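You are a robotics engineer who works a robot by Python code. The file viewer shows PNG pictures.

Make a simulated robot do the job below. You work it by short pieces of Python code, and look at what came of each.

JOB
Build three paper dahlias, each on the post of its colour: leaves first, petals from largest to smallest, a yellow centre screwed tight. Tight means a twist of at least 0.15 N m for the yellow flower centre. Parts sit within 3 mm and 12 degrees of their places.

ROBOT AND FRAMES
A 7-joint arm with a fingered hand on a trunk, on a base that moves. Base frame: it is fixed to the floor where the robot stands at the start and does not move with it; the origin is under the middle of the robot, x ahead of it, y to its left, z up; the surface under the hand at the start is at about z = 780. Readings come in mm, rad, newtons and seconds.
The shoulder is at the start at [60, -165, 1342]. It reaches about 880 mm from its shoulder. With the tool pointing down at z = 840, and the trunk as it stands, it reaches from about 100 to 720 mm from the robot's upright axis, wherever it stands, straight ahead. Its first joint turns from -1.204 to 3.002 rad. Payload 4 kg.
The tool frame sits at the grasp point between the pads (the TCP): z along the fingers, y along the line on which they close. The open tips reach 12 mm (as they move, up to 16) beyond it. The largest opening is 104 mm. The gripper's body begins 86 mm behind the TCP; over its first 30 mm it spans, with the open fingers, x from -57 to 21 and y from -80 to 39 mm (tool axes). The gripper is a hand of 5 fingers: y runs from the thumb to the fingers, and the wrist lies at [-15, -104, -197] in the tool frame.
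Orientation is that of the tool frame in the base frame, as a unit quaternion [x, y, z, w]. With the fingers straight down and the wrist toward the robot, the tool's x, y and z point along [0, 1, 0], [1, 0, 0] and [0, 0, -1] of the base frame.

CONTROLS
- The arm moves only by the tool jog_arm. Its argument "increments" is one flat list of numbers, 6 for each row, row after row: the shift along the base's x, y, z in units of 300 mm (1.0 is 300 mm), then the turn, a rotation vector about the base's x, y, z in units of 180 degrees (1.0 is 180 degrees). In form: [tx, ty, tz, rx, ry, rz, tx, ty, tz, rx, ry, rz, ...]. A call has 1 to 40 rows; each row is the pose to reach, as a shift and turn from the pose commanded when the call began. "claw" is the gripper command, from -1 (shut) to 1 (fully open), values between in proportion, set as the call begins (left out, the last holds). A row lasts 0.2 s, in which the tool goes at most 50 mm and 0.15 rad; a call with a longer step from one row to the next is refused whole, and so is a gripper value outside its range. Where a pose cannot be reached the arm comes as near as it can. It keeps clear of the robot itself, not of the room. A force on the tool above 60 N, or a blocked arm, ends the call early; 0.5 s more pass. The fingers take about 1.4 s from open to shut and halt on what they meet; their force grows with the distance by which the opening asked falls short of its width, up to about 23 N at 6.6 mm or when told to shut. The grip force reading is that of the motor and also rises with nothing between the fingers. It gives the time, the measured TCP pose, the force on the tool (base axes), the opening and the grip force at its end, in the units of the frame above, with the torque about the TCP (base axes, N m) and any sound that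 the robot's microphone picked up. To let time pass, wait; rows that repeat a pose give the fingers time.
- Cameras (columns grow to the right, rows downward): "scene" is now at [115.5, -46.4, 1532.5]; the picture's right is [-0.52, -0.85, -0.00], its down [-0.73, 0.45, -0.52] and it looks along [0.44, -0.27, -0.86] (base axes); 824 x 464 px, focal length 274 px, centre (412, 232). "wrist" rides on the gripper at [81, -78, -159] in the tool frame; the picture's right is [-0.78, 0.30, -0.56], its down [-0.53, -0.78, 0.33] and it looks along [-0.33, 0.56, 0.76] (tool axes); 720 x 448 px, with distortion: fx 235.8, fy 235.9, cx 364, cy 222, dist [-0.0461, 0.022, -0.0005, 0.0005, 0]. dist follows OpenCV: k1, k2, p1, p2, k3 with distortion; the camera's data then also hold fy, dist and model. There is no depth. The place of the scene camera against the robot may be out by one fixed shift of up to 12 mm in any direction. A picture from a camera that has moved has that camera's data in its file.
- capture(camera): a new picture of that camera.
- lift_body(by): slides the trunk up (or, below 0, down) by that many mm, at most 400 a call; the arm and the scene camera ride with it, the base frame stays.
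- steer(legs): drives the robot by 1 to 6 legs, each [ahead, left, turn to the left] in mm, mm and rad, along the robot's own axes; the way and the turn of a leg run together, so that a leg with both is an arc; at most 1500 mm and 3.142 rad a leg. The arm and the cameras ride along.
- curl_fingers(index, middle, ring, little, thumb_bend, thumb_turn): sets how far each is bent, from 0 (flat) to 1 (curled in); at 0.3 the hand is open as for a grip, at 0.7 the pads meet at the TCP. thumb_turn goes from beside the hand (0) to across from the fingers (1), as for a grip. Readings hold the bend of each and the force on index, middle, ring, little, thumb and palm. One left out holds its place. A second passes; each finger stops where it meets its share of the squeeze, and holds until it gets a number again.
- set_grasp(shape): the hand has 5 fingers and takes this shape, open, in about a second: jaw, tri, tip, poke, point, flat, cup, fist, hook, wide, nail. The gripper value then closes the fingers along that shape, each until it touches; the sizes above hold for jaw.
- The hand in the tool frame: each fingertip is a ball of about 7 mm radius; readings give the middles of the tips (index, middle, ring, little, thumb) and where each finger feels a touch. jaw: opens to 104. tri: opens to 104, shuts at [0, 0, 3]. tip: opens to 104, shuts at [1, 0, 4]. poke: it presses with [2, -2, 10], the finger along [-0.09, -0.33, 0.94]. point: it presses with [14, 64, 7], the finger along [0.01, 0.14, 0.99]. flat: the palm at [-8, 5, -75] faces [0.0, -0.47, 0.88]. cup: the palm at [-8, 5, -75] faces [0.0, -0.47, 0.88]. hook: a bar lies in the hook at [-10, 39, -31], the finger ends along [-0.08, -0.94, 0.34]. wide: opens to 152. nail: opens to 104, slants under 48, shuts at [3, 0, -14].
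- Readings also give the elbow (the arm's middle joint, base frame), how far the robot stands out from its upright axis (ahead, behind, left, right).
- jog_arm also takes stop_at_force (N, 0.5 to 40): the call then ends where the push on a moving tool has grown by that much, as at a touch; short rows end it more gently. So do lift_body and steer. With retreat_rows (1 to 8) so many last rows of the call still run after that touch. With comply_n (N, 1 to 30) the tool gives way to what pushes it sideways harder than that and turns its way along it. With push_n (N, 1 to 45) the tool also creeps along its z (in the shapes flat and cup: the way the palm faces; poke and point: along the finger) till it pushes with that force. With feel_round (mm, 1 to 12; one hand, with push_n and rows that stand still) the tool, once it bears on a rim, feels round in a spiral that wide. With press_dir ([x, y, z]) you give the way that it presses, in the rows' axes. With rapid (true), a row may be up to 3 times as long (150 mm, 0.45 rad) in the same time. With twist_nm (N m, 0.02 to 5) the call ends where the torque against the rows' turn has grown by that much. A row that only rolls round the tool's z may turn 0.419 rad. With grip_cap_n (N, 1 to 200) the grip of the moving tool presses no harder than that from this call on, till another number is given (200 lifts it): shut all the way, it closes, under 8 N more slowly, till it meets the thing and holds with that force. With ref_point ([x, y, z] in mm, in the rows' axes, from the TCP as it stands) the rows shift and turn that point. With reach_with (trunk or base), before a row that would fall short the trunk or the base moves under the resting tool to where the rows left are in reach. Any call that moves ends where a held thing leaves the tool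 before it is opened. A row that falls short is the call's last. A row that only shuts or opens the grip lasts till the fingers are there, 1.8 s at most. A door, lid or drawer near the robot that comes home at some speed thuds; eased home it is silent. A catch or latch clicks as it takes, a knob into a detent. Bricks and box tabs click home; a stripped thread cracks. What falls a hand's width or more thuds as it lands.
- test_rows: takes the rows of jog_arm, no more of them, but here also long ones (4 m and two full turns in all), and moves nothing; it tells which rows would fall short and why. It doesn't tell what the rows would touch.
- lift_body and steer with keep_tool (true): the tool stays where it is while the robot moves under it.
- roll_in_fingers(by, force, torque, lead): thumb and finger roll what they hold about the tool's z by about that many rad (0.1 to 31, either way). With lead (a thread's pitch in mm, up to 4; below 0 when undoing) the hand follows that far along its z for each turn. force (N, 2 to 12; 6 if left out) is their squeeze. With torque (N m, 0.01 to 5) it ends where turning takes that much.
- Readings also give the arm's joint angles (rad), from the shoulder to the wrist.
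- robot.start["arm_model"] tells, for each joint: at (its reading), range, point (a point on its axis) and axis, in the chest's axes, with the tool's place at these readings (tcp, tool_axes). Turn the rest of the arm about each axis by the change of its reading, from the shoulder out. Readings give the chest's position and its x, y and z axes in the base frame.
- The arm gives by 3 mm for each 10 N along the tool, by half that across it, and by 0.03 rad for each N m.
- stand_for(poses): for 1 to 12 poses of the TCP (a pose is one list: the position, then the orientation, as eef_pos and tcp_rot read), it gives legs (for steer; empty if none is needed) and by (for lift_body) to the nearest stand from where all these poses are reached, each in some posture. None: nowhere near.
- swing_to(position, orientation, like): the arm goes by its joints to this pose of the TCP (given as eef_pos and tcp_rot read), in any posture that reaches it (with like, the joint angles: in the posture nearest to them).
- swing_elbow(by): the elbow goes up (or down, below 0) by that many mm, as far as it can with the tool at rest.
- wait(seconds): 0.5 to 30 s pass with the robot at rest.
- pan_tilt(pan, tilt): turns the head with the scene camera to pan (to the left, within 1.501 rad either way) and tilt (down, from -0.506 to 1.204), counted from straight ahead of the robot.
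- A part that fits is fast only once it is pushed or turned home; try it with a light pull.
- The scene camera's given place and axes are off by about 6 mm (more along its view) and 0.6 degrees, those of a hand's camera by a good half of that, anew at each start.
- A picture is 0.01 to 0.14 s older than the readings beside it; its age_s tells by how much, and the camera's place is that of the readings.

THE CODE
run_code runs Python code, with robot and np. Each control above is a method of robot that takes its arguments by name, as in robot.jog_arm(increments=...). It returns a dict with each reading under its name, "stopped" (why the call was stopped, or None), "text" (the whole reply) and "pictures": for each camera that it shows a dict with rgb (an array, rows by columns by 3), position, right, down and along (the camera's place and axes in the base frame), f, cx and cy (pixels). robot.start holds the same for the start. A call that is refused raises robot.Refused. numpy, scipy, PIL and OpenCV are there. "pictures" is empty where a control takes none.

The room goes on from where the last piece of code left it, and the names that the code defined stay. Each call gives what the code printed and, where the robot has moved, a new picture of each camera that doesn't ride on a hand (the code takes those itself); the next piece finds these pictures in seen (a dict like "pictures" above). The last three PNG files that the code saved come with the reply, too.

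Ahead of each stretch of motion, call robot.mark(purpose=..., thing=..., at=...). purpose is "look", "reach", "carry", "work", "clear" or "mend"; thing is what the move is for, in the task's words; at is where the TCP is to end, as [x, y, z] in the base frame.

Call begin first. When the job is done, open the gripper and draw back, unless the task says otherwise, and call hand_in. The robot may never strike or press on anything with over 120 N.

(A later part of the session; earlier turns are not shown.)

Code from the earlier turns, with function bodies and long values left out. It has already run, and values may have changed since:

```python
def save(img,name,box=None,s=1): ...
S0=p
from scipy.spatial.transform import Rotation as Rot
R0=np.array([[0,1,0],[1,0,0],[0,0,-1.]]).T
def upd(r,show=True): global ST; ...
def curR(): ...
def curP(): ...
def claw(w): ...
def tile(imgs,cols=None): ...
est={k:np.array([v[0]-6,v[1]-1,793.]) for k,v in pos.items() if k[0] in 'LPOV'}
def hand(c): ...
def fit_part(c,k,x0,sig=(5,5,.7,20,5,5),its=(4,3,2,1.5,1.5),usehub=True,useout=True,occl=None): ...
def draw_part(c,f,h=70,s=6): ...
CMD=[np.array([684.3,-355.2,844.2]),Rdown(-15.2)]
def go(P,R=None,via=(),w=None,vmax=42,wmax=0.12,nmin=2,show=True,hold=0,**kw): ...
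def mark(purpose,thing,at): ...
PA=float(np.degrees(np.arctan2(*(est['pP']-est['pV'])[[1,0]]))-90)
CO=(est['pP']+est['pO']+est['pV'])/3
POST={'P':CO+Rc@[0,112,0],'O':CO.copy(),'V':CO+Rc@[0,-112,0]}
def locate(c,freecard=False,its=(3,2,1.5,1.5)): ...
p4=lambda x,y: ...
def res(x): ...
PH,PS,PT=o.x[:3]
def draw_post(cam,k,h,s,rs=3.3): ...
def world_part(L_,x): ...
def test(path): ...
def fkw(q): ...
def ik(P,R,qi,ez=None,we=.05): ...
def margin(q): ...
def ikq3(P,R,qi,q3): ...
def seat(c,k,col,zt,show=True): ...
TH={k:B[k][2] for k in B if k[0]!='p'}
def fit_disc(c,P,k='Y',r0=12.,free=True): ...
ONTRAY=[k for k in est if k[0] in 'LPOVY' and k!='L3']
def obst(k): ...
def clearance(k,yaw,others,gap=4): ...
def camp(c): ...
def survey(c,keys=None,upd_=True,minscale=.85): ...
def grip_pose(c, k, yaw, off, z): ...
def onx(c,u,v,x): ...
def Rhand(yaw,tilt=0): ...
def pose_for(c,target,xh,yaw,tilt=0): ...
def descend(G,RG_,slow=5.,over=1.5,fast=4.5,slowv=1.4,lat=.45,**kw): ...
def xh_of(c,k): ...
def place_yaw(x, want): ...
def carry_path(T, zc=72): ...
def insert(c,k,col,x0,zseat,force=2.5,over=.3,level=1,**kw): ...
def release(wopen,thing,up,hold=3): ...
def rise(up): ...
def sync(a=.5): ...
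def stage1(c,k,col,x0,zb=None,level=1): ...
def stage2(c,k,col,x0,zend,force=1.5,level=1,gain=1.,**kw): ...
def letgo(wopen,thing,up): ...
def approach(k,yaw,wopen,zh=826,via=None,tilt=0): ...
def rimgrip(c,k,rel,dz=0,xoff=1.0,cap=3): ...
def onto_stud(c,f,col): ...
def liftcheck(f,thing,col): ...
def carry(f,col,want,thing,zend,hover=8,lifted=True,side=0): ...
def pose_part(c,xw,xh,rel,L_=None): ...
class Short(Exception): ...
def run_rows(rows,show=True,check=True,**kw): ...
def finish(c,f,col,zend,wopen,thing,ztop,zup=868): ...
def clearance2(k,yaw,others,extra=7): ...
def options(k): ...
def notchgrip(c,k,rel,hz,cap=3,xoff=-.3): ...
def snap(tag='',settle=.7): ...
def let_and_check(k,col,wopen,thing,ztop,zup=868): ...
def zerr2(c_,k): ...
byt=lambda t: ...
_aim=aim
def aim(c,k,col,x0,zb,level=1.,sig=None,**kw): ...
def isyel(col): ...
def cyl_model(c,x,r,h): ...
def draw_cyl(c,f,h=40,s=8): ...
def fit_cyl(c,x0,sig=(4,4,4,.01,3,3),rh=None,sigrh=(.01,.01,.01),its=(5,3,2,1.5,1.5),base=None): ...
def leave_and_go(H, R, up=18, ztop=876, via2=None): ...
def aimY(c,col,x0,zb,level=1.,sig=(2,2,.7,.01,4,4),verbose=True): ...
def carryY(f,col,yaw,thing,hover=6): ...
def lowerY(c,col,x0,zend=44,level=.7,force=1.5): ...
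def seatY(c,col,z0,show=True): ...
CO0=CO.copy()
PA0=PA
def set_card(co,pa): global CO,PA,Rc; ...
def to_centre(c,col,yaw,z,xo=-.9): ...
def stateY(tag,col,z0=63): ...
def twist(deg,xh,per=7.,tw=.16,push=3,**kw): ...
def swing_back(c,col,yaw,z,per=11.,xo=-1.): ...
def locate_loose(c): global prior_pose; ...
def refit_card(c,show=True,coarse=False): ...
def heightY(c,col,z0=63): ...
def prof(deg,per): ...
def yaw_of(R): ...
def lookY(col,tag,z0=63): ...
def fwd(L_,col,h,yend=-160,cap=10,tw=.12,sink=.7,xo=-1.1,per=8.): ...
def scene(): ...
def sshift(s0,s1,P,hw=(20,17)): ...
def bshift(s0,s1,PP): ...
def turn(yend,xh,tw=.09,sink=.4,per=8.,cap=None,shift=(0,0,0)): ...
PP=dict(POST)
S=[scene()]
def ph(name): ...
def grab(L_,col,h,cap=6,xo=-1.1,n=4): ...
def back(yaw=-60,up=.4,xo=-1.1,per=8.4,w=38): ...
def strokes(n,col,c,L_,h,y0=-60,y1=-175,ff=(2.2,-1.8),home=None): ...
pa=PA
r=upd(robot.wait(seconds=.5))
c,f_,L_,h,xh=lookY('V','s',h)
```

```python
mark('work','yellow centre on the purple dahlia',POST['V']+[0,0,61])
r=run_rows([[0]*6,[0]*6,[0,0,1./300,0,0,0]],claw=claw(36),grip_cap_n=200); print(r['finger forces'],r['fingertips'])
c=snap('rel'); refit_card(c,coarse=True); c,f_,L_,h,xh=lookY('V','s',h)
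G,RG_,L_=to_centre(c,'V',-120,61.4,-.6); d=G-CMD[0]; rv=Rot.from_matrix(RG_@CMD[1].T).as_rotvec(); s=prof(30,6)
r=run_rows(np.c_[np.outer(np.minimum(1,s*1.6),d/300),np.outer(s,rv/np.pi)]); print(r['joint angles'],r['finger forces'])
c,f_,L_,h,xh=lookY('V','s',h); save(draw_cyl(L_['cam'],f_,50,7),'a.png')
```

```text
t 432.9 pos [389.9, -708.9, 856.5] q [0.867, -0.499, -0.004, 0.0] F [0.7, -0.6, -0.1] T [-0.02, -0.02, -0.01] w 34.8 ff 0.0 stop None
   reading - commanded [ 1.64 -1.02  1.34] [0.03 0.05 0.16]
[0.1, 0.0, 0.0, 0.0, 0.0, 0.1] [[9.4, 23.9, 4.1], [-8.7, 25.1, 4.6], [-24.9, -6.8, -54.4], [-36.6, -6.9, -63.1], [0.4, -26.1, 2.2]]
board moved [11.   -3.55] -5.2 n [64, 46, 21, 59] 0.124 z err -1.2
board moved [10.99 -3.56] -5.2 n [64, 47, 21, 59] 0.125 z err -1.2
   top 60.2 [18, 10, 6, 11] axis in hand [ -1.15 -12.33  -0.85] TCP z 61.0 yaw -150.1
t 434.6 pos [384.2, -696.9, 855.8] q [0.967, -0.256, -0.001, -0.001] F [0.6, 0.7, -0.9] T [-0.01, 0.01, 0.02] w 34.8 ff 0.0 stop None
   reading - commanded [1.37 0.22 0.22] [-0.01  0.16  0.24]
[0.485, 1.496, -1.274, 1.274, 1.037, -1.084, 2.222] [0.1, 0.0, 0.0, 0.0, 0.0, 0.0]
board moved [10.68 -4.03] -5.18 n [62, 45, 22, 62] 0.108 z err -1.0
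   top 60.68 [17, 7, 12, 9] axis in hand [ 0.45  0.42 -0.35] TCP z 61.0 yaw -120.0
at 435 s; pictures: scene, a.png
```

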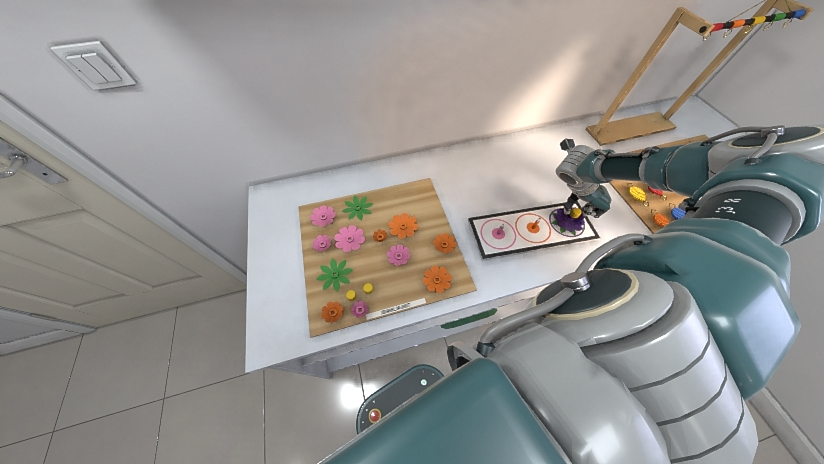

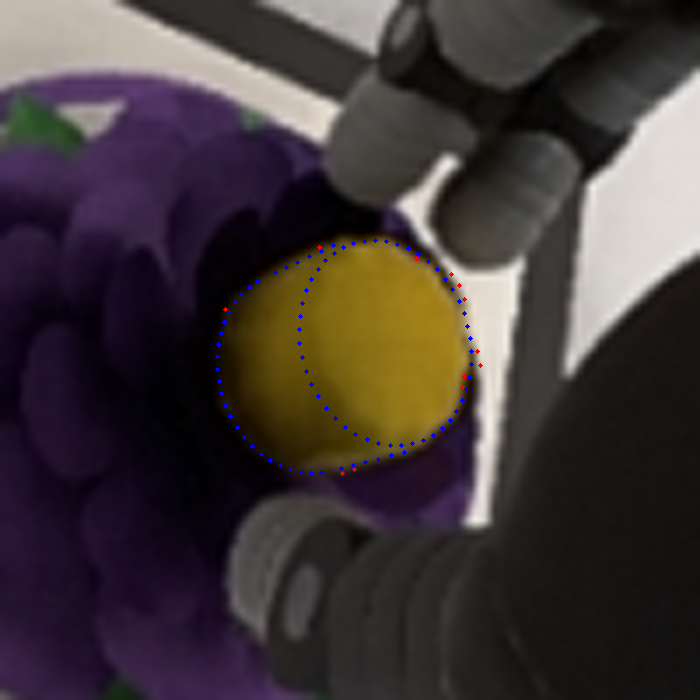

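```python
def meanT(n=12):
    T=[];F=[]
    for i in range(n):
        q=robot.capture(camera='scene')
        if 'torque' not in q: return None
        T.append(q['torque']);F.append(q['contact_force'])
    return np.round(np.mean(T,0),3),np.round(np.std(T,0),3),np.round(np.mean(F,0),1)
r=run_rows([[0]*6],claw=-1,grip_cap_n=200); print(r['finger forces'],r['fingertips'],r.get('touch'))
print(meanT())
tc=r.get('touch'); ok=all(tc[i] is not None and tc[i][2]<6.5 for i in(0,1,4))
c,f_,L_,h,xh=lookY('V','s',h)
if ok:
    pa=PA; r=turn(-135,xh,tw=.25,sink=0,per=5); print(r['fingertips'],r.get('touch')); print(meanT())
    c,f_,L_,h,xh=lookY('V','s',h); print(meanT())
save(draw_cyl(L_['cam'],f_,50,7),'a.png')
```

```text
t 436.7 pos [384.8, -698.3, 854.7] q [0.966, -0.257, -0.001, -0.001] F [-0.2, 1.1, -0.1] T [-0.02, 0.03, 0.01] w 17.7 ff 22.9 stop None
   reading - commanded [ 1.97 -1.18 -0.88] [-0.01  0.16  0.1 ]
[10.3, 11.5, 0.0, 0.1, 20.8, 0.1] [[9.0, 14.6, 3.9], [-9.1, 15.2, 3.8], [-26.2, -6.7, -64.5], [-36.8, -6.8, -68.6], [0.6, -16.6, 3.7]] [[7.0, 12.1, 4.0], [-6.2, 11.6, 4.1], None, None, [-0.4, -12.1, 2.2]]
None
board moved [10.69 -4.05] -5.06 n [64, 47, 21, 59] 0.123 z err -0.6
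   top 59.91 [18, 0, 9, 6] axis in hand [-0.03  0.05 -1.01] TCP z 60.9 yaw -120.0
t 438.7 turned -15.1 F [-0.4, -0.5, -0.7] T [0.03, 0.01, 0.11] [11.1, 12.4, 0.0, 0.0, 19.1, 0.0] w 16.5 None [1.66 0.   0.82] [0.522, 1.431, -1.227, 1.154, 1.14, -1.239, 2.299]
[[9.4, 15.1, 2.9], [-7.8, 17.6, 4.6], [-24.5, -4.8, -65.1], [-37.7, -4.8, -69.7], [1.3, -16.3, 3.6]] [[7.2, 11.6, 3.0], [-6.4, 14.1, 4.0], None, None, [0.2, -11.3, 2.7]]
None
board moved [13.27 -4.69] -7.15 n [63, 47, 22, 57] 0.125 z err -1.2
   top 59.91 [17, 2, 2, 6] axis in hand [ 0.58 -0.88 -1.25] TCP z 61.2 yaw -135.1
None
at 439 s; pictures: scene, a.png
```

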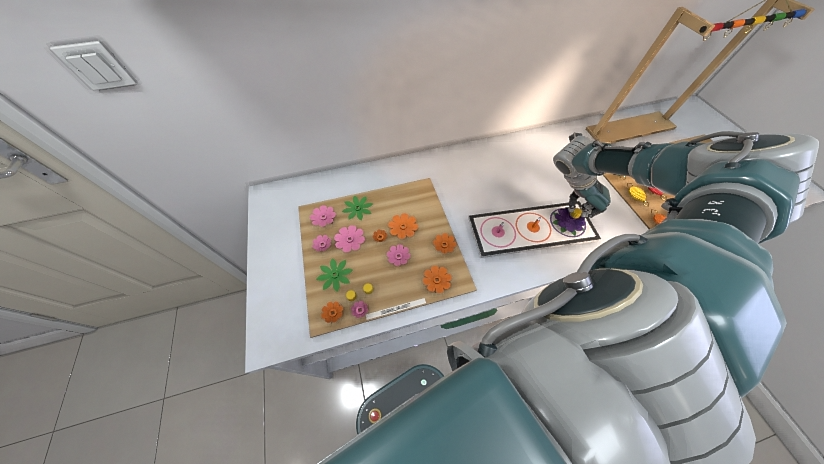

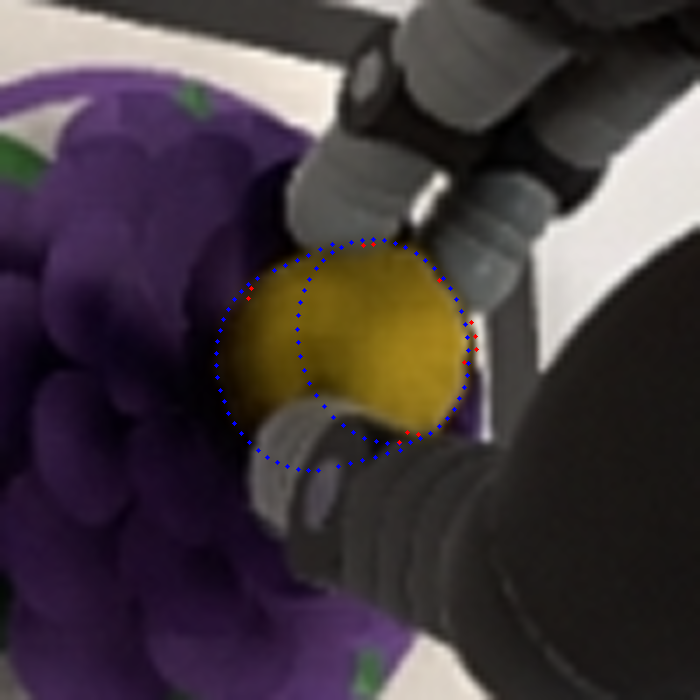

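```python
p0=curP(); P0,R0_=CMD[0].copy(),CMD[1].copy()
r=run_rows([[0]*6]*4,push_n=6); print(r['finger forces'],r['fingertips'],r.get('touch'))
CMD[0]=P0+[0,0,curP()[2]-p0[2]]; CMD[1]=R0_
c,f_,L_,h,xh=lookY('V','s',h)
```

```text
t 439.7 pos [382.6, -699.5, 854.4] q [0.924, -0.381, 0.001, 0.0] F [-0.5, 2.6, 5.9] T [0.02, 0.01, 0.14] w 16.5 ff 23.0 stop None
   reading - commanded [0. 0. 0.] [0. 0. 0.]
[11.1, 13.4, 0.0, 0.1, 21.8, 0.0] [[9.4, 15.1, 2.9], [-9.5, 16.8, 3.7], [-24.5, -4.8, -65.1], [-37.7, -4.8, -69.7], [1.3, -16.3, 3.6]] [[5.4, 11.7, 2.8], [-5.9, 13.9, 3.8], None, None, [1.8, -11.0, 3.1]]
board moved [12.34 -5.69] -7.23 n [63, 45, 22, 56] 0.119 z err -0.2
   top 59.88 [20, 3, 3, 7] axis in hand [ 0.47 -1.14 -0.31] TCP z 60.2 yaw -135.1
at 440 s; pictures: scene
```

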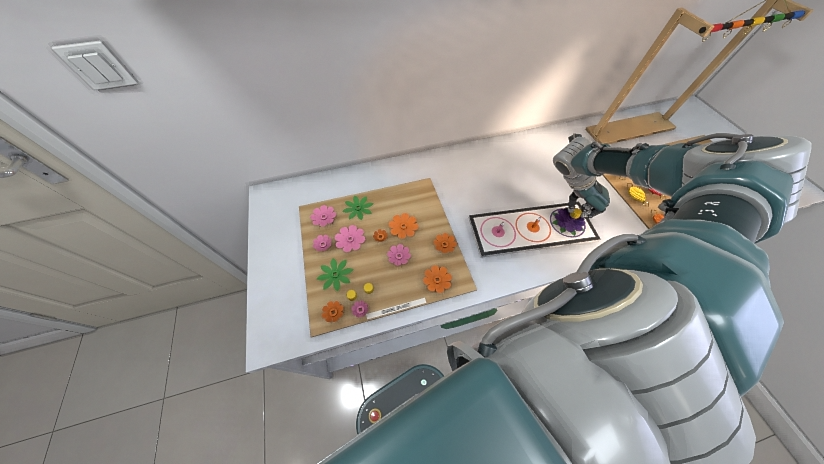

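```python
pa=PA
r=twist(16,xh,per=2.5,tw=.12,push=6); print(r['fingertips'],r.get('touch'))
c,f_,L_,h,xh=lookY('V','s',h); print('board turned',PA-pa)
```

```text
t 443.1 pos [383.9, -700.1, 854.5] q [0.863, -0.505, 0.0, -0.001] F [0.9, -0.8, 5.0] T [0.04, 0.02, 0.21] w 16.6 ff 22.7 stop None
   reading - commanded [0. 0. 0.] [0. 0. 0.]
turned -16.0 [12.0, 14.5, 0.0, 0.0, 21.9, 0.0] [0.564, 1.332, -1.178, 0.956, 1.223, -1.382, 2.365]
[[8.8, 13.6, 3.8], [-9.5, 16.8, 3.7], [-24.5, -4.8, -65.1], [-37.7, -4.8, -69.7], [-0.4, -15.6, 3.2]] [[6.0, 10.9, 2.9], [-6.5, 13.8, 4.0], None, None, [-0.6, -11.4, 3.3]]
board moved [13.   -5.16] -7.54 n [68, 49, 21, 62] 0.131 z err -0.7
   top 59.78 [23, 4, 4, 6] axis in hand [ 0.59 -2.26  0.06] TCP z 59.7 yaw -151.0
board turned -0.3173582616931441
at 443 s; pictures: scene
```

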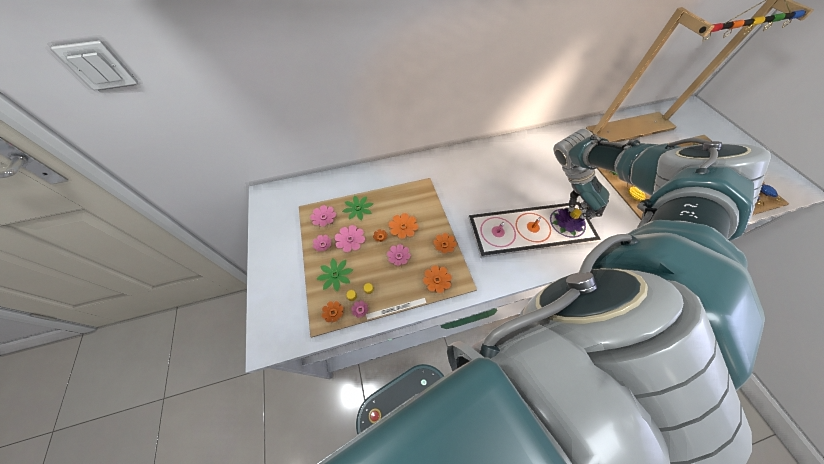

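```python
pa=PA
r=twist(10,xh,per=2.5,tw=.09,push=6); print(r['fingertips'],r.get('touch'))
r=upd(robot.wait(seconds=.5)); print(r['text'].split('\n')[3:6])
c,f_,L_,h,xh=lookY('V','s',h); print('board turned',PA-pa); save(draw_cyl(L_['cam'],f_,50,7),'a.png')
```

```text
t 444.9 pos [382.2, -698.3, 850.9] q [0.814, -0.58, -0.001, -0.003] F [-0.8, -0.4, -0.7] T [0.05, 0.01, 0.01] w 7.2 ff 22.7 stop stopped in row 5: the held thing left the tool; the commanded pose is now the measured one
   reading - commanded [0. 0. 0.] [0. 0. 0.]
   !! stopped in row 5: the held thing left the tool; the commanded pose is now the measured one
turned -9.9 [0.1, 1.1, 0.1, 0.0, 0.1, 0.1] [0.593, 1.267, -1.148, 0.817, 1.265, -1.466, 2.41]
[[7.9, 11.0, 3.2], [-10.1, 0.4, -2.2], [-24.5, -4.8, -65.1], [-37.7, -4.8, -69.7], [5.8, 2.6, -3.0]] [None, [-9.8, -5.6, -2.2], None, None, None]
t 445.4 pos [381.9, -698.4, 850.9] q [0.814, -0.58, -0.001, -0.003] F [-0.8, -0.5, -0.4] T [-0.02, 0.0, 0.01] w 3.6 ff 0.0 stop None
['contact_force: [-0.8, -0.5, -0.4]', 'mean force: [-1.44, -0.4, 0.42]', 'torque: [-0.02, 0.0, 0.01]']
board moved [11.1  -6.94] -7.65 n [5, 3, 0, 23] 0.125 z err -0.4
   top 58.33 [0, 3, 0, 0] axis in hand [  1.37  -7.44 -17.82] TCP z 76.4 yaw -161.0
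board turned -0.11018364310006845
at 446 s; pictures: scene, a.png
```

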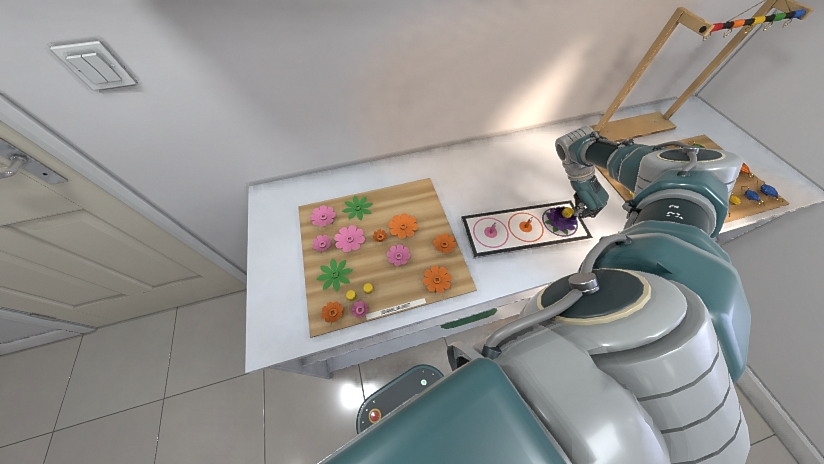

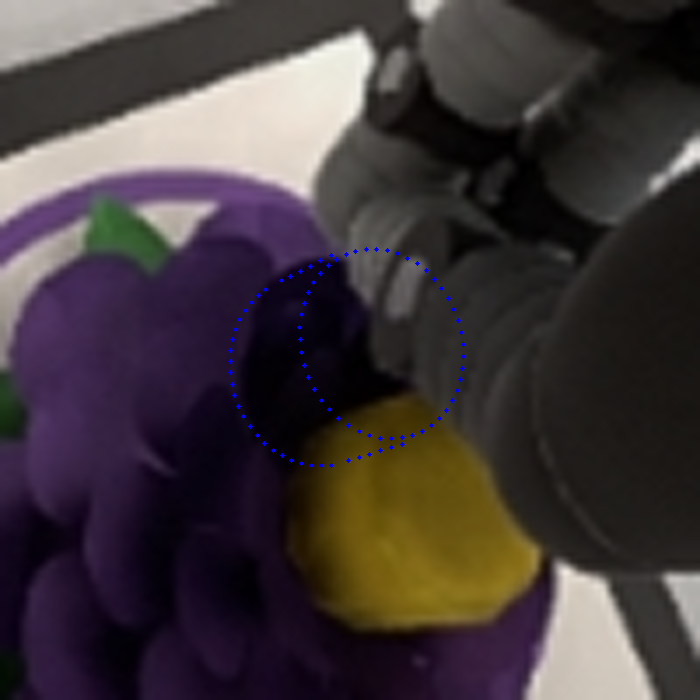

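```python
mark('clear','purple dahlia',curP()+[0,0,30])
CMD[0]=curP(); CMD[1]=curR()
r=rise(30); print(r['finger forces'])
def board_from_scene(s=None):
    s=scene() if s is None else s
    bs=bshift(S0,s,PS0); po=PS0['O'][:2]+bs[3]; pp=PS0['P'][:2]+bs[1]; set_card(po,np.degrees(np.arctan2((pp-po)[1],(pp-po)[0]))-90); print('scene: board moved',(CO-CO0)[:2],round(PA-PA0,1))
S0=S[0]; PS0=PP
board_from_scene()
c=snap('after V'); refit_card(c,coarse=True); c,f_,L_,h,xh=lookY('V','s',60); save(c['rgb'],'a.png',None,2)
```

```text
t 447.0 pos [382.5, -698.5, 879.9] q [0.814, -0.58, -0.001, -0.003] F [-0.4, -1.0, 0.2] T [0.0, -0.03, -0.01] w 0.0 ff 23.2 stop None
   reading - commanded [ 0.6 -0.1 -1. ] [0. 0. 0.]
[0.1, 0.0, 0.0, 0.1, 0.1, 0.1]
scene: board moved [23.6  12.67] -6.0
board moved [24.81 13.31] -5.99 n [75, 49, 22, 79] 0.134 z err -0.7
board moved [24.8  13.31] -5.99 n [75, 49, 22, 79] 0.133 z err -0.6
   top 60.14 [25, 12, 14, 11] axis in hand [-19.38 -13.05 -26.05] TCP z 86.1 yaw -161.1
at 447 s; pictures: scene, a.png
```

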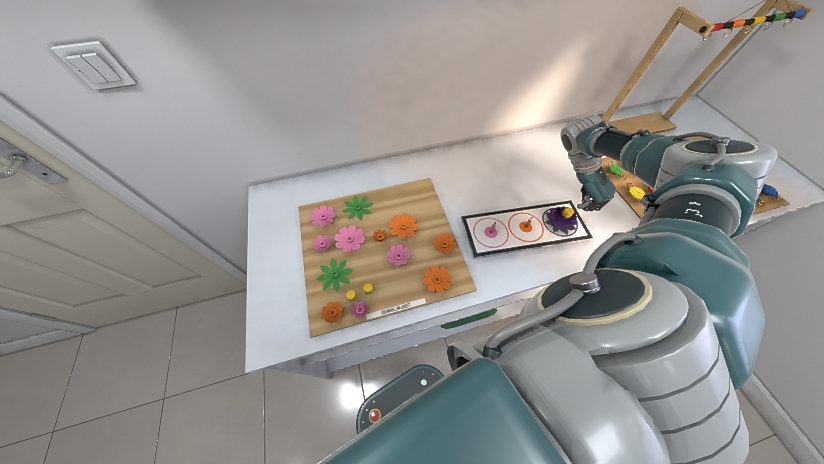

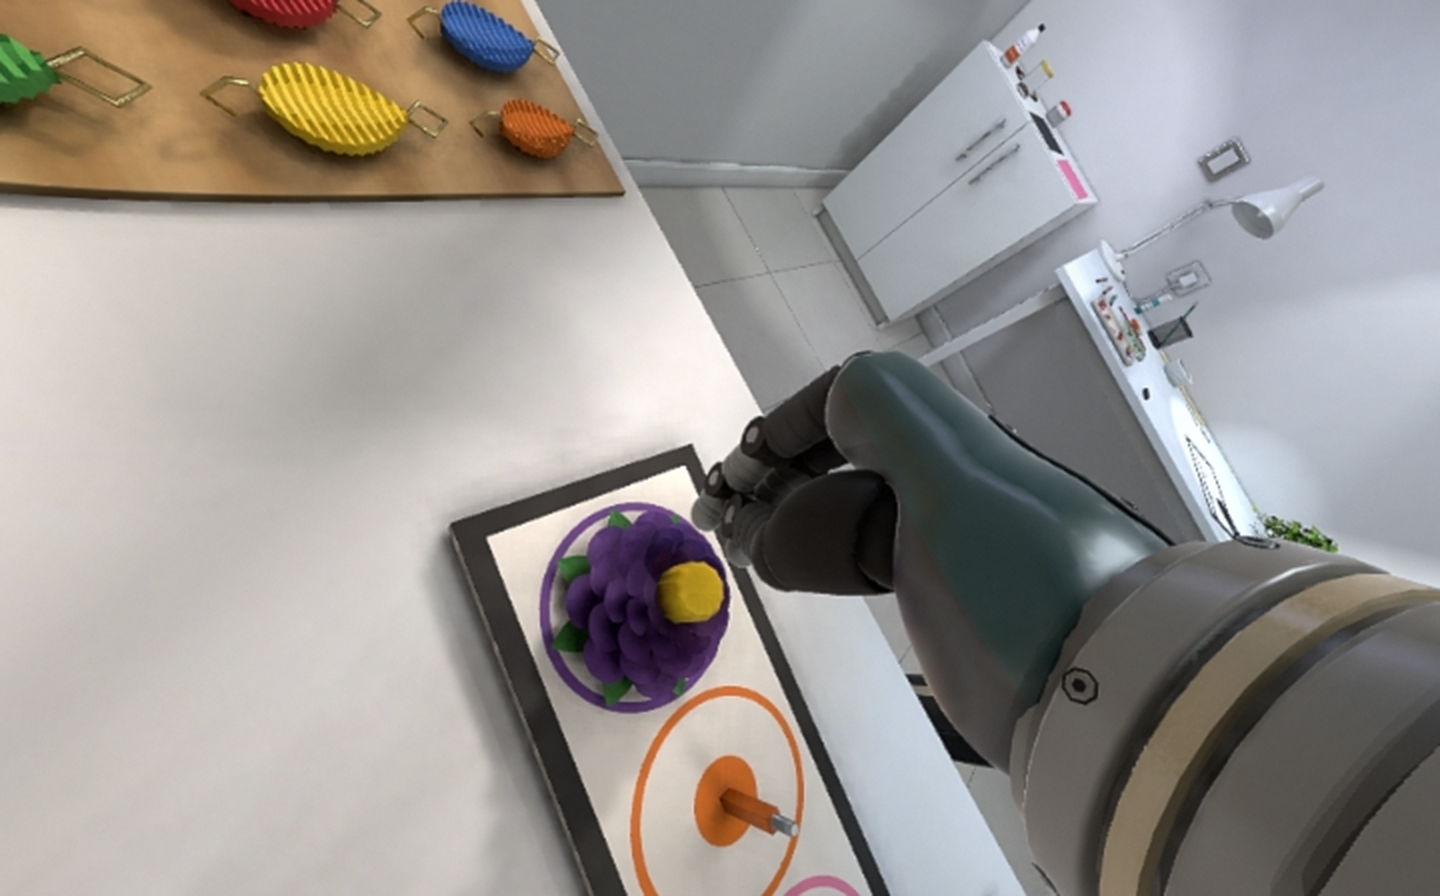

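```python
import linecache
ks=[k for k in linecache.cache if not k.startswith('/')]
print(ks[:5],len(ks))
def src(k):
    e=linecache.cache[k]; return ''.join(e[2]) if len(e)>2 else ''
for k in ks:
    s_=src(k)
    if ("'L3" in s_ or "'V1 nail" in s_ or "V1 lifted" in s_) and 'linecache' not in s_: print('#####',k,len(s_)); 
```

```text
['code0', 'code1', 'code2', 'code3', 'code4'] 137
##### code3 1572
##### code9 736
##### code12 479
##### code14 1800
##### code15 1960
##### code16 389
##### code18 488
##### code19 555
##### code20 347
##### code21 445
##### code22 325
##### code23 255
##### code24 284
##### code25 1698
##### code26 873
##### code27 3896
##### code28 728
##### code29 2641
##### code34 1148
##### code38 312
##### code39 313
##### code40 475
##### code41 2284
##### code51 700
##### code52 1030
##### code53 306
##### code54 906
at 447 s; pictures: none, as the robot has not moved
```

```python
XH=np.array([-1.2,.8,10.5])
for rel in(-45,0):
    G,RGp=pose_for(None,est['L2'],XH,TH['L2']+rel,8); H=G+[0,0,38]
    T,RT=pose_for(None,POST['O']+[0,0,PT+14],XH,PA+rel,8)
    print(rel,G,test([([560,-430,885],Rhand(-100,4)@R0),(H,RGp),(G-[0,0,3],RGp),(H,RGp),([560,-400,870],RT),(T,RT),(T-[0,0,60],RT)]))
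print(clearance2('L2',TH['L2']-45,ONTRAY))
```

```text
-45 [ 765.56 -163.75  783.25] (22, 'every row is in reach')
0 [ 765.67 -162.71  783.25] (25, 'every row is in reach')
(11.6, 'P1')
at 447 s; pictures: scene
```

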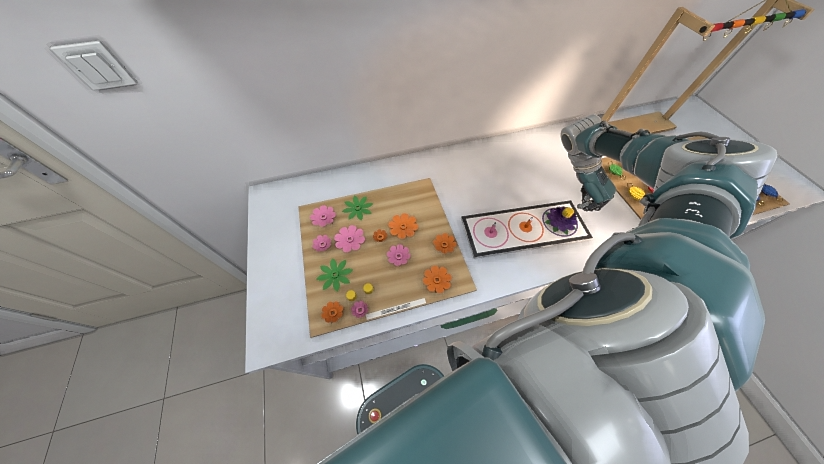

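```python
SIG=[1,1,.7,10,8,8]
G,RGp=pose_for(None,est['L2'],XH,TH['L2']-45,8)
mark('reach','leaves for the orange dahlia',G)
r=upd(robot.set_grasp(shape='nail'))
r=go(G+[0,0,38],RGp,[[450,-610,886],[690,-270,850]],w=30); print(r['fingertips'],r['joint angles']); sync(.5)
c=snap('over L2'); sv=survey(c,minscale=.8); save(c['rgb'],'a.png',None,2)
```

```text
t 447.9 pos [382.5, -698.0, 879.9] q [0.814, -0.58, -0.001, -0.003] F [-0.4, -0.1, -0.6] T [-0.02, 0.0, -0.01] w 96.2 ff 0.1 stop None
t 453.6 pos [765.6, -164.2, 819.5] q [0.958, 0.277, 0.067, -0.02] F [-0.2, 0.3, 1.0] T [-0.01, 0.03, 0.0] w 30.2 ff 0.1 stop None
   reading - commanded [ 0.04 -0.45 -1.75] [0.07 0.02 0.06]
[[1.6, 22.1, -13.8], [-9.2, -2.8, -46.9], [-25.2, -6.6, -55.1], [-35.8, -8.4, -62.4], [2.0, -23.3, -14.9]] [0.951, 0.424, -1.426, 1.133, 0.408, -1.307, 2.018]
L2 [ 766.69 -162.27] moved [2.34 0.82] th -12.7 -12.8 [28, 28, 114] 0.2
P2 [788.36 -54.01] moved [3.04 1.77] th -22.5 -21.3 [40, 28, 86] 0.2
O5 [ 631.84 -174.91] moved [ 0.96 -0.76] th -42.2 -41.7 [34, 28, 79] 0.19
at 454 s; pictures: scene, a.png
```

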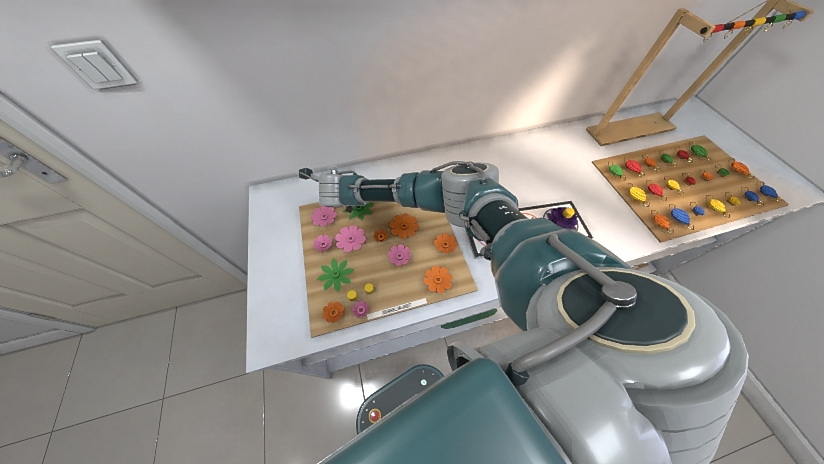

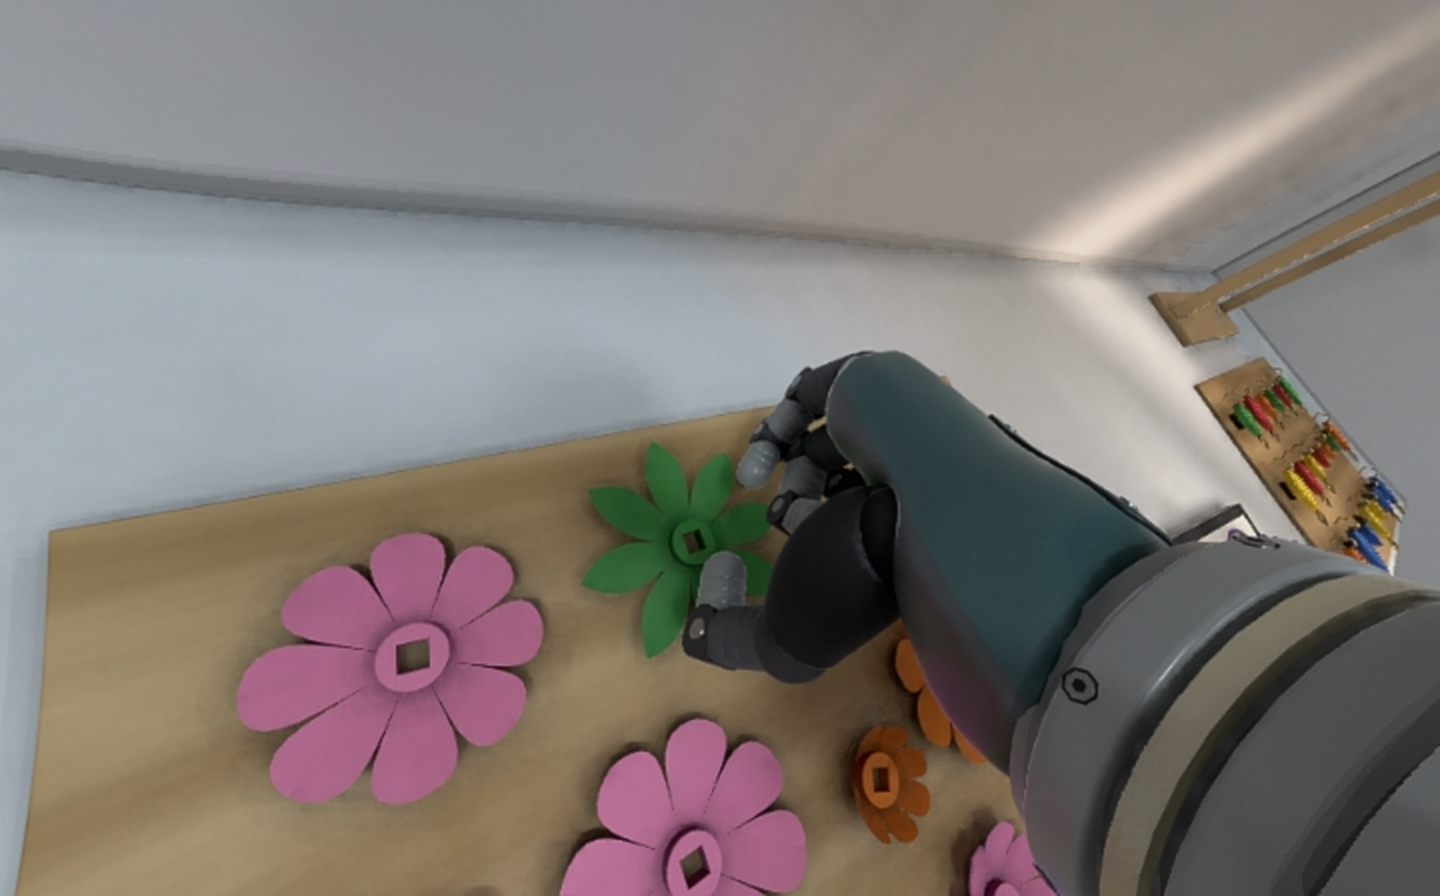

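```python
def naildown(c,k,rel,hz,over=2.3,xh=(-1.2,.8)):
    G,RGp=pose_for(c,est[k],[*xh,hz],TH[k]+rel,8)
    r=descend(G,RGp,slow=3,over=over,stop_at_force=1.5); print(r['finger forces'],r['fingertips'][0],r['fingertips'][4])
    c=snap(k+' nail low'); x0=xh_of(c,k); f=fit_part(hand(c),k,x0,sig=(3,3,.7,5,4,4)); print(x0,'\n',f['x'],f['n'],f['rms'])
    save(draw_part(hand(c),f,75,6),'a.png'); return c,f,r
c,f,r=naildown(c,'L2',-45,11.3)
```

```text
t 456.6 pos [768.4, -162.2, 783.0] q [0.958, 0.277, 0.067, -0.02] F [-0.2, 0.2, 0.4] T [0.01, 0.01, 0.02] w 29.7 ff 0.0 stop stopped in row 12: the force on the tool changed by as much as was asked; the commanded pose now lies on the row's line, as far along as the tool got
   reading - commanded [0.42 0.56 0.  ] [ 0.09  0.02 -0.02]
[0.4, 0.0, 0.0, 0.0, 0.6, 0.1] [1.6, 22.1, -13.8] [2.0, -23.3, -14.9]
[-0.98  0.35 10.81 45.03 -8.01 -0.01] 
 [-1.54  1.31 11.83 44.38 -7.37 -0.45] [27, 25, 64] 0.22
at 457 s; pictures: scene, a.png
```

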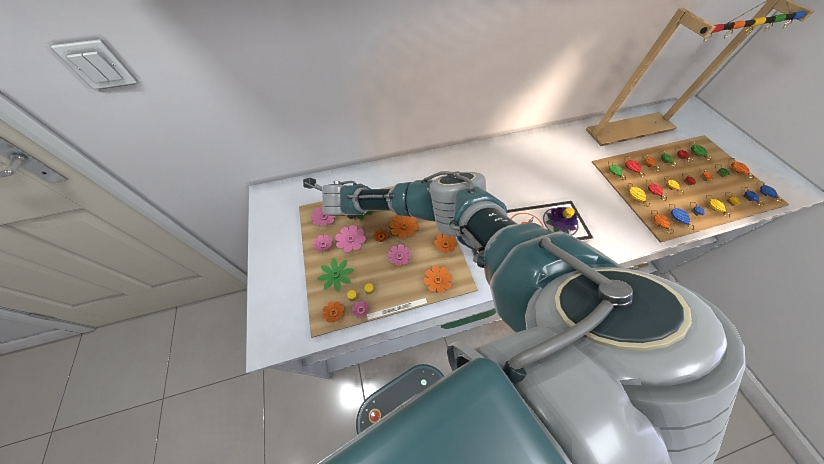

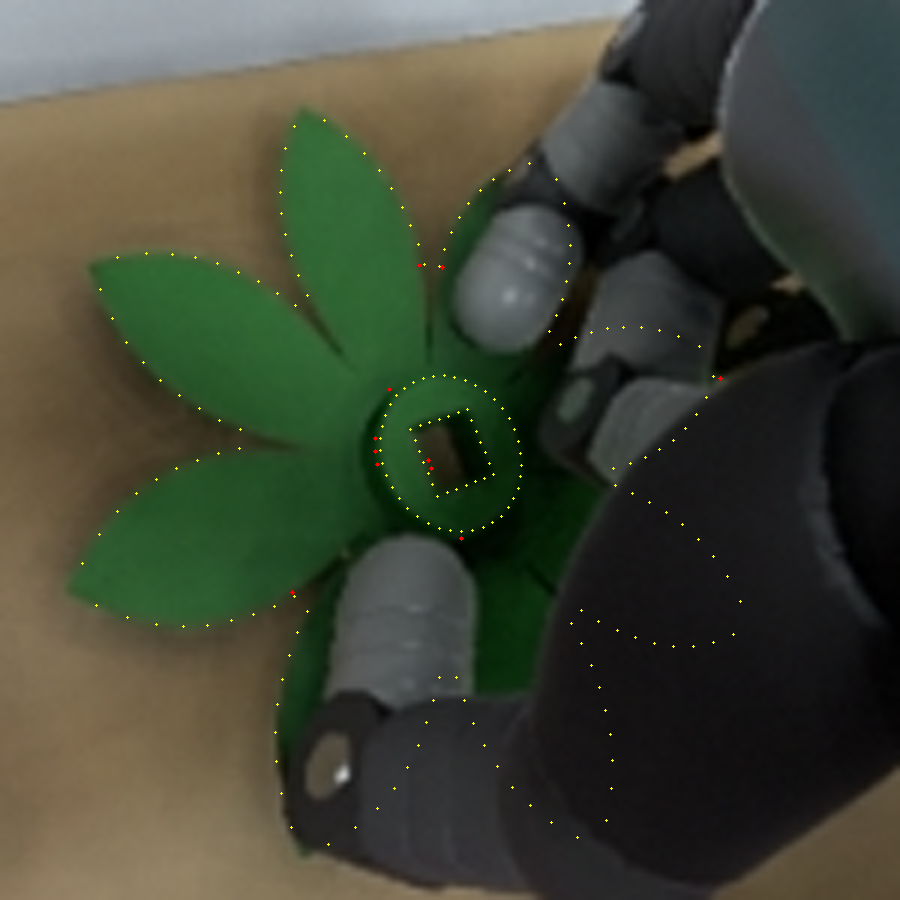

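```python
def nailshut(k,sink):
    r=run_rows([[0,0,-z*sink/300,0,0,0] for z in(.3,.6,.85,1,1,1)],claw=-1,grip_cap_n=6); print(r['finger forces'],r['fingertips'][0],r['fingertips'][4],r.get('touch'))
    if min(r['finger forces'][0],r['finger forces'][4])<2.5: r=upd(robot.wait(seconds=.5)); print(r['finger forces'],r.get('touch'))
    c=snap(k+' nail shut'); x0=xh_of(c,k); f=fit_part(hand(c),k,x0,sig=(3,3,.7,5,5,5)); print(x0,'\n',f['x'],f['n'],f['rms'])
    save(draw_part(hand(c),f,75,6),'a.png'); return c,f,r
c,f,r=nailshut('L2',.4)
```

```text
t 458.3 pos [768.1, -161.8, 783.1] q [0.958, 0.277, 0.067, -0.019] F [-1.3, 0.3, 1.9] T [0.02, 0.02, 0.03] w 16.2 ff 4.3 stop None
   reading - commanded [0.12 0.96 0.5 ] [-0.02 -0.01 -0.03]
[4.4, 0.0, 0.0, 0.1, 4.7, 0.1] [2.4, 14.5, -13.9] [2.5, -17.2, -15.2] [[0.0, 9.1, -8.5], None, None, None, [0.4, -12.4, -8.4]]
[-0.72  0.39 10.96 45.03 -7.99  0.05] 
 [-2.48  0.95 11.51 44.1  -7.46 -0.14] [22, 23, 70] 0.2
at 458 s; pictures: scene, a.png
```

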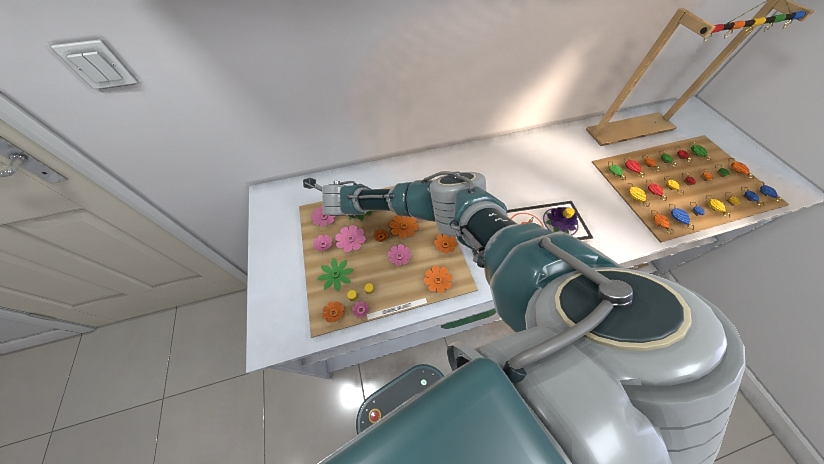

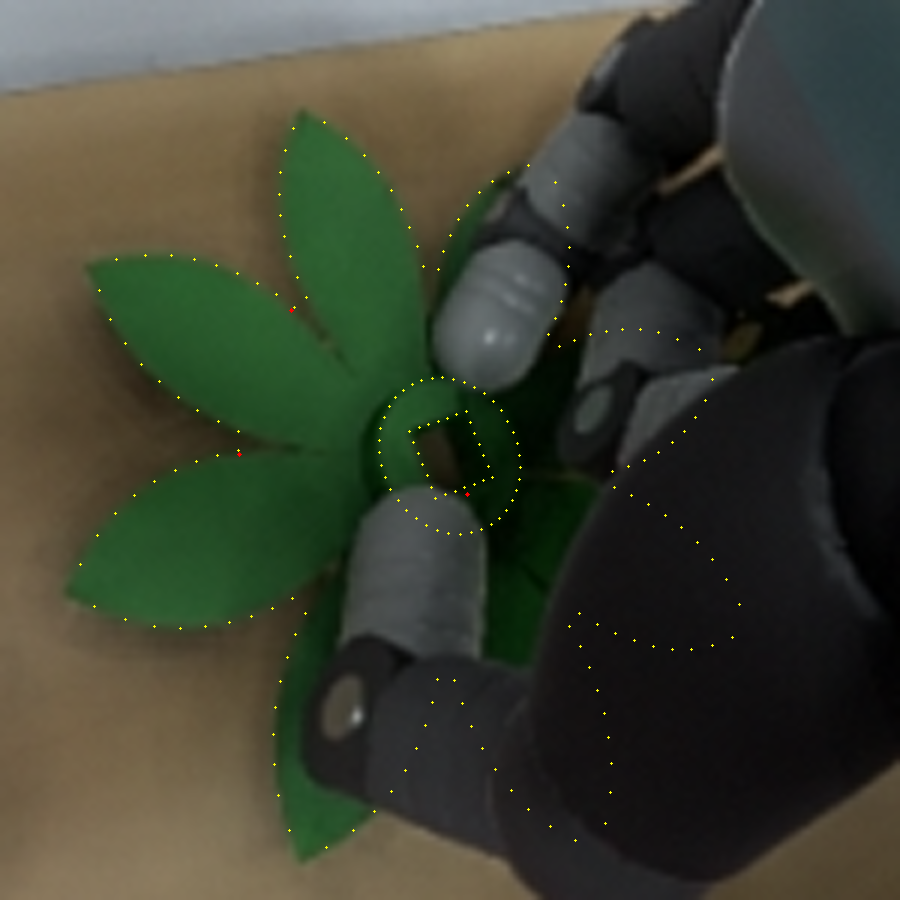

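```python
def aim(c,k,col,x0,zb,level=1.,sig=None,**kw):
    if not c.get('refit'): refit_card(c); c['refit']=True
    return _aim(c,k,col,x0,zb,level=level,sig=SIG,**kw)
c,f=carry(f,'O',-66,'leaves to the orange post',0,lifted=False)
```

```text
t 463.6 pos [436.3, -577.4, 849.4] q [0.974, 0.218, 0.064, -0.016] F [1.1, -0.9, -0.2] T [0.02, 0.01, 0.01] w 16.1 ff 3.0 stop None
   reading - commanded [-0.68  0.71 -1.08] [ 0.09 -0.07  0.29]
[0.506, 1.635, -1.501, 1.724, 0.239, -0.63, 2.361] [2.8, 0.0, 0.0, 0.0, 2.7, 0.1]
board moved [23.35 15.04] -5.94 n [73, 71, 29, 69] 0.108 z err -1.1
in hand [-3.08  0.77 11.48 45.24 -4.07 -0.36] [10, 18, 58] 0.25 card [73, 71, 29, 69] 0.108 [-0.8  -0.98 -0.17  0.26 -0.16 -0.18] 
 underside-post [ 0.09 -1.58 59.66] turn 1.0 tilt [-3.38 -1.56]
at 464 s; pictures: scene, a.png
```

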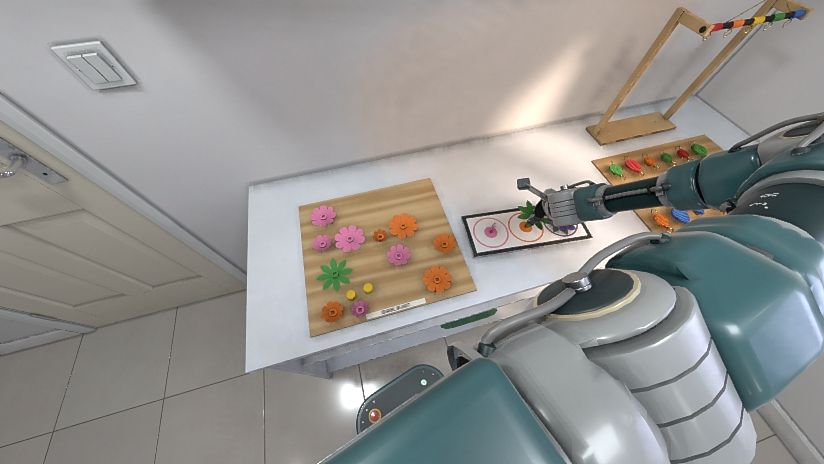

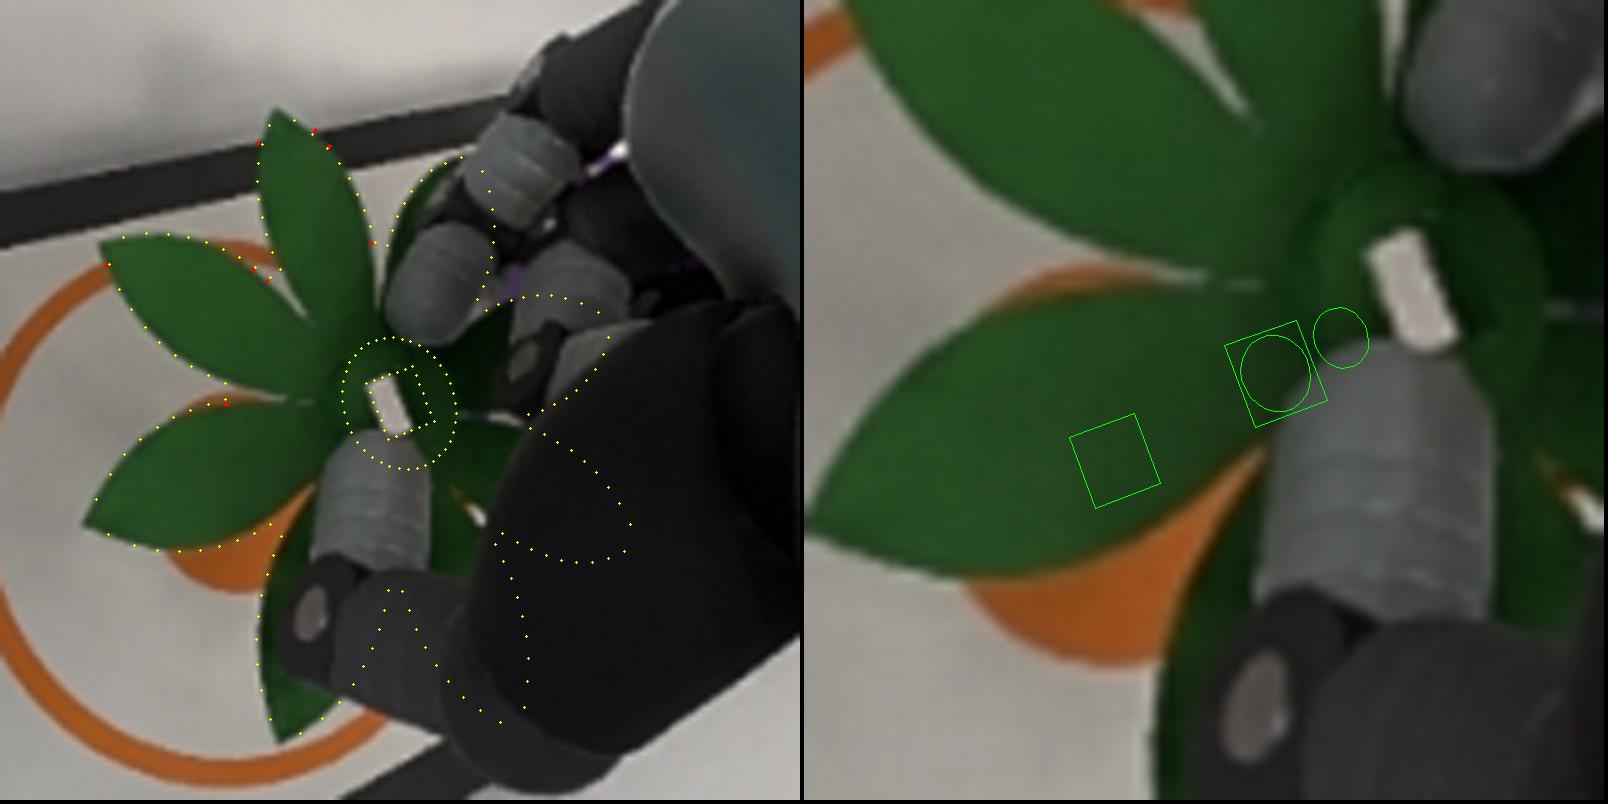

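```python
def nailplace(c,f,col,zseat,level=.5):
    k=f['k']; r=stage1(c,k,col,f['x'],level=level)
    c=snap(k+' on stud'); T,RT,f2,L_,d=aim(c,k,col,f['x'],PS+1,level=level); a1=draw_part(hand(c),f2,75,5)
    if r['stopped'] or np.linalg.norm(d[:2])>2.2 or abs(f2['x'][2]-f['x'][2])>1.5: print('CHECK'); save(a1,'a.png'); return c,f2
    r=stage2(c,k,col,f2['x'],zseat-.3,force=2.,level=level)
    c=snap(k+' inserted'); T,RT,f3,L_,d=aim(c,k,col,f2['x'],zseat,level=0,its=(5,4,3,2,1.5)); save(tile([a1,draw_part(hand(c),f3,75,5)]),'a.png'); return c,f3
c,f=nailplace(c,f,'O',0)
```

```text
t 465.1 pos [437.3, -576.5, 832.2] q [0.977, 0.208, 0.048, -0.012] F [-0.6, -0.6, -0.3] T [0.02, 0.04, 0.02] w 16.1 ff 3.5 stop None
   reading - commanded [ 0.94 -0.22 -0.62] [ 0.04 -0.02  0.06]
board moved [23.49 13.72] -5.88 n [75, 68, 27, 69] 0.115 z err -0.6
in hand [-2.9   0.67 11.45 45.26 -4.57 -0.57] [10, 20, 64] 0.25 card [75, 68, 27, 69] 0.116 [-0.85 -0.99  0.23  0.07 -0.1  -0.18] 
 underside-post [ 0.39  0.77 42.87] turn -0.1 tilt [-1.25 -0.15]
t 466.9 pos [436.2, -578.1, 827.8] q [0.977, 0.207, 0.044, -0.014] F [-0.3, 0.7, -0.9] T [0.0, -0.01, 0.0] w 16.0 ff 3.3 stop stopped in row 6: the force on the tool changed by as much as was asked; the commanded pose now lies on the row's line, as far along as the tool got
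   reading - commanded [ 0.28 -1.08 -0.02] [ 0.22 -0.15 -0.11]
underside now about 37.9 aimed -0.3 [0.494, 1.569, -1.494, 1.67, 0.279, -0.67, 2.325] [2.5, 0.0, 0.0, 0.0, 2.9, 0.0]
board moved [23.08 13.98] -5.87 n [76, 70, 26, 68] 0.097 z err -1.7
in hand [-2.94  0.79 11.45 45.26 -2.95 -0.03] [10, 8, 66] 0.25 card [76, 70, 26, 68] 0.099 [-0.86 -0.98 -0.87  0.23 -0.19 -0.18] 
 underside-post [ 0.32 -0.44 37.1 ] turn -0.1 tilt [-2.04 -1.51]
at 467 s; pictures: scene, a.png
```

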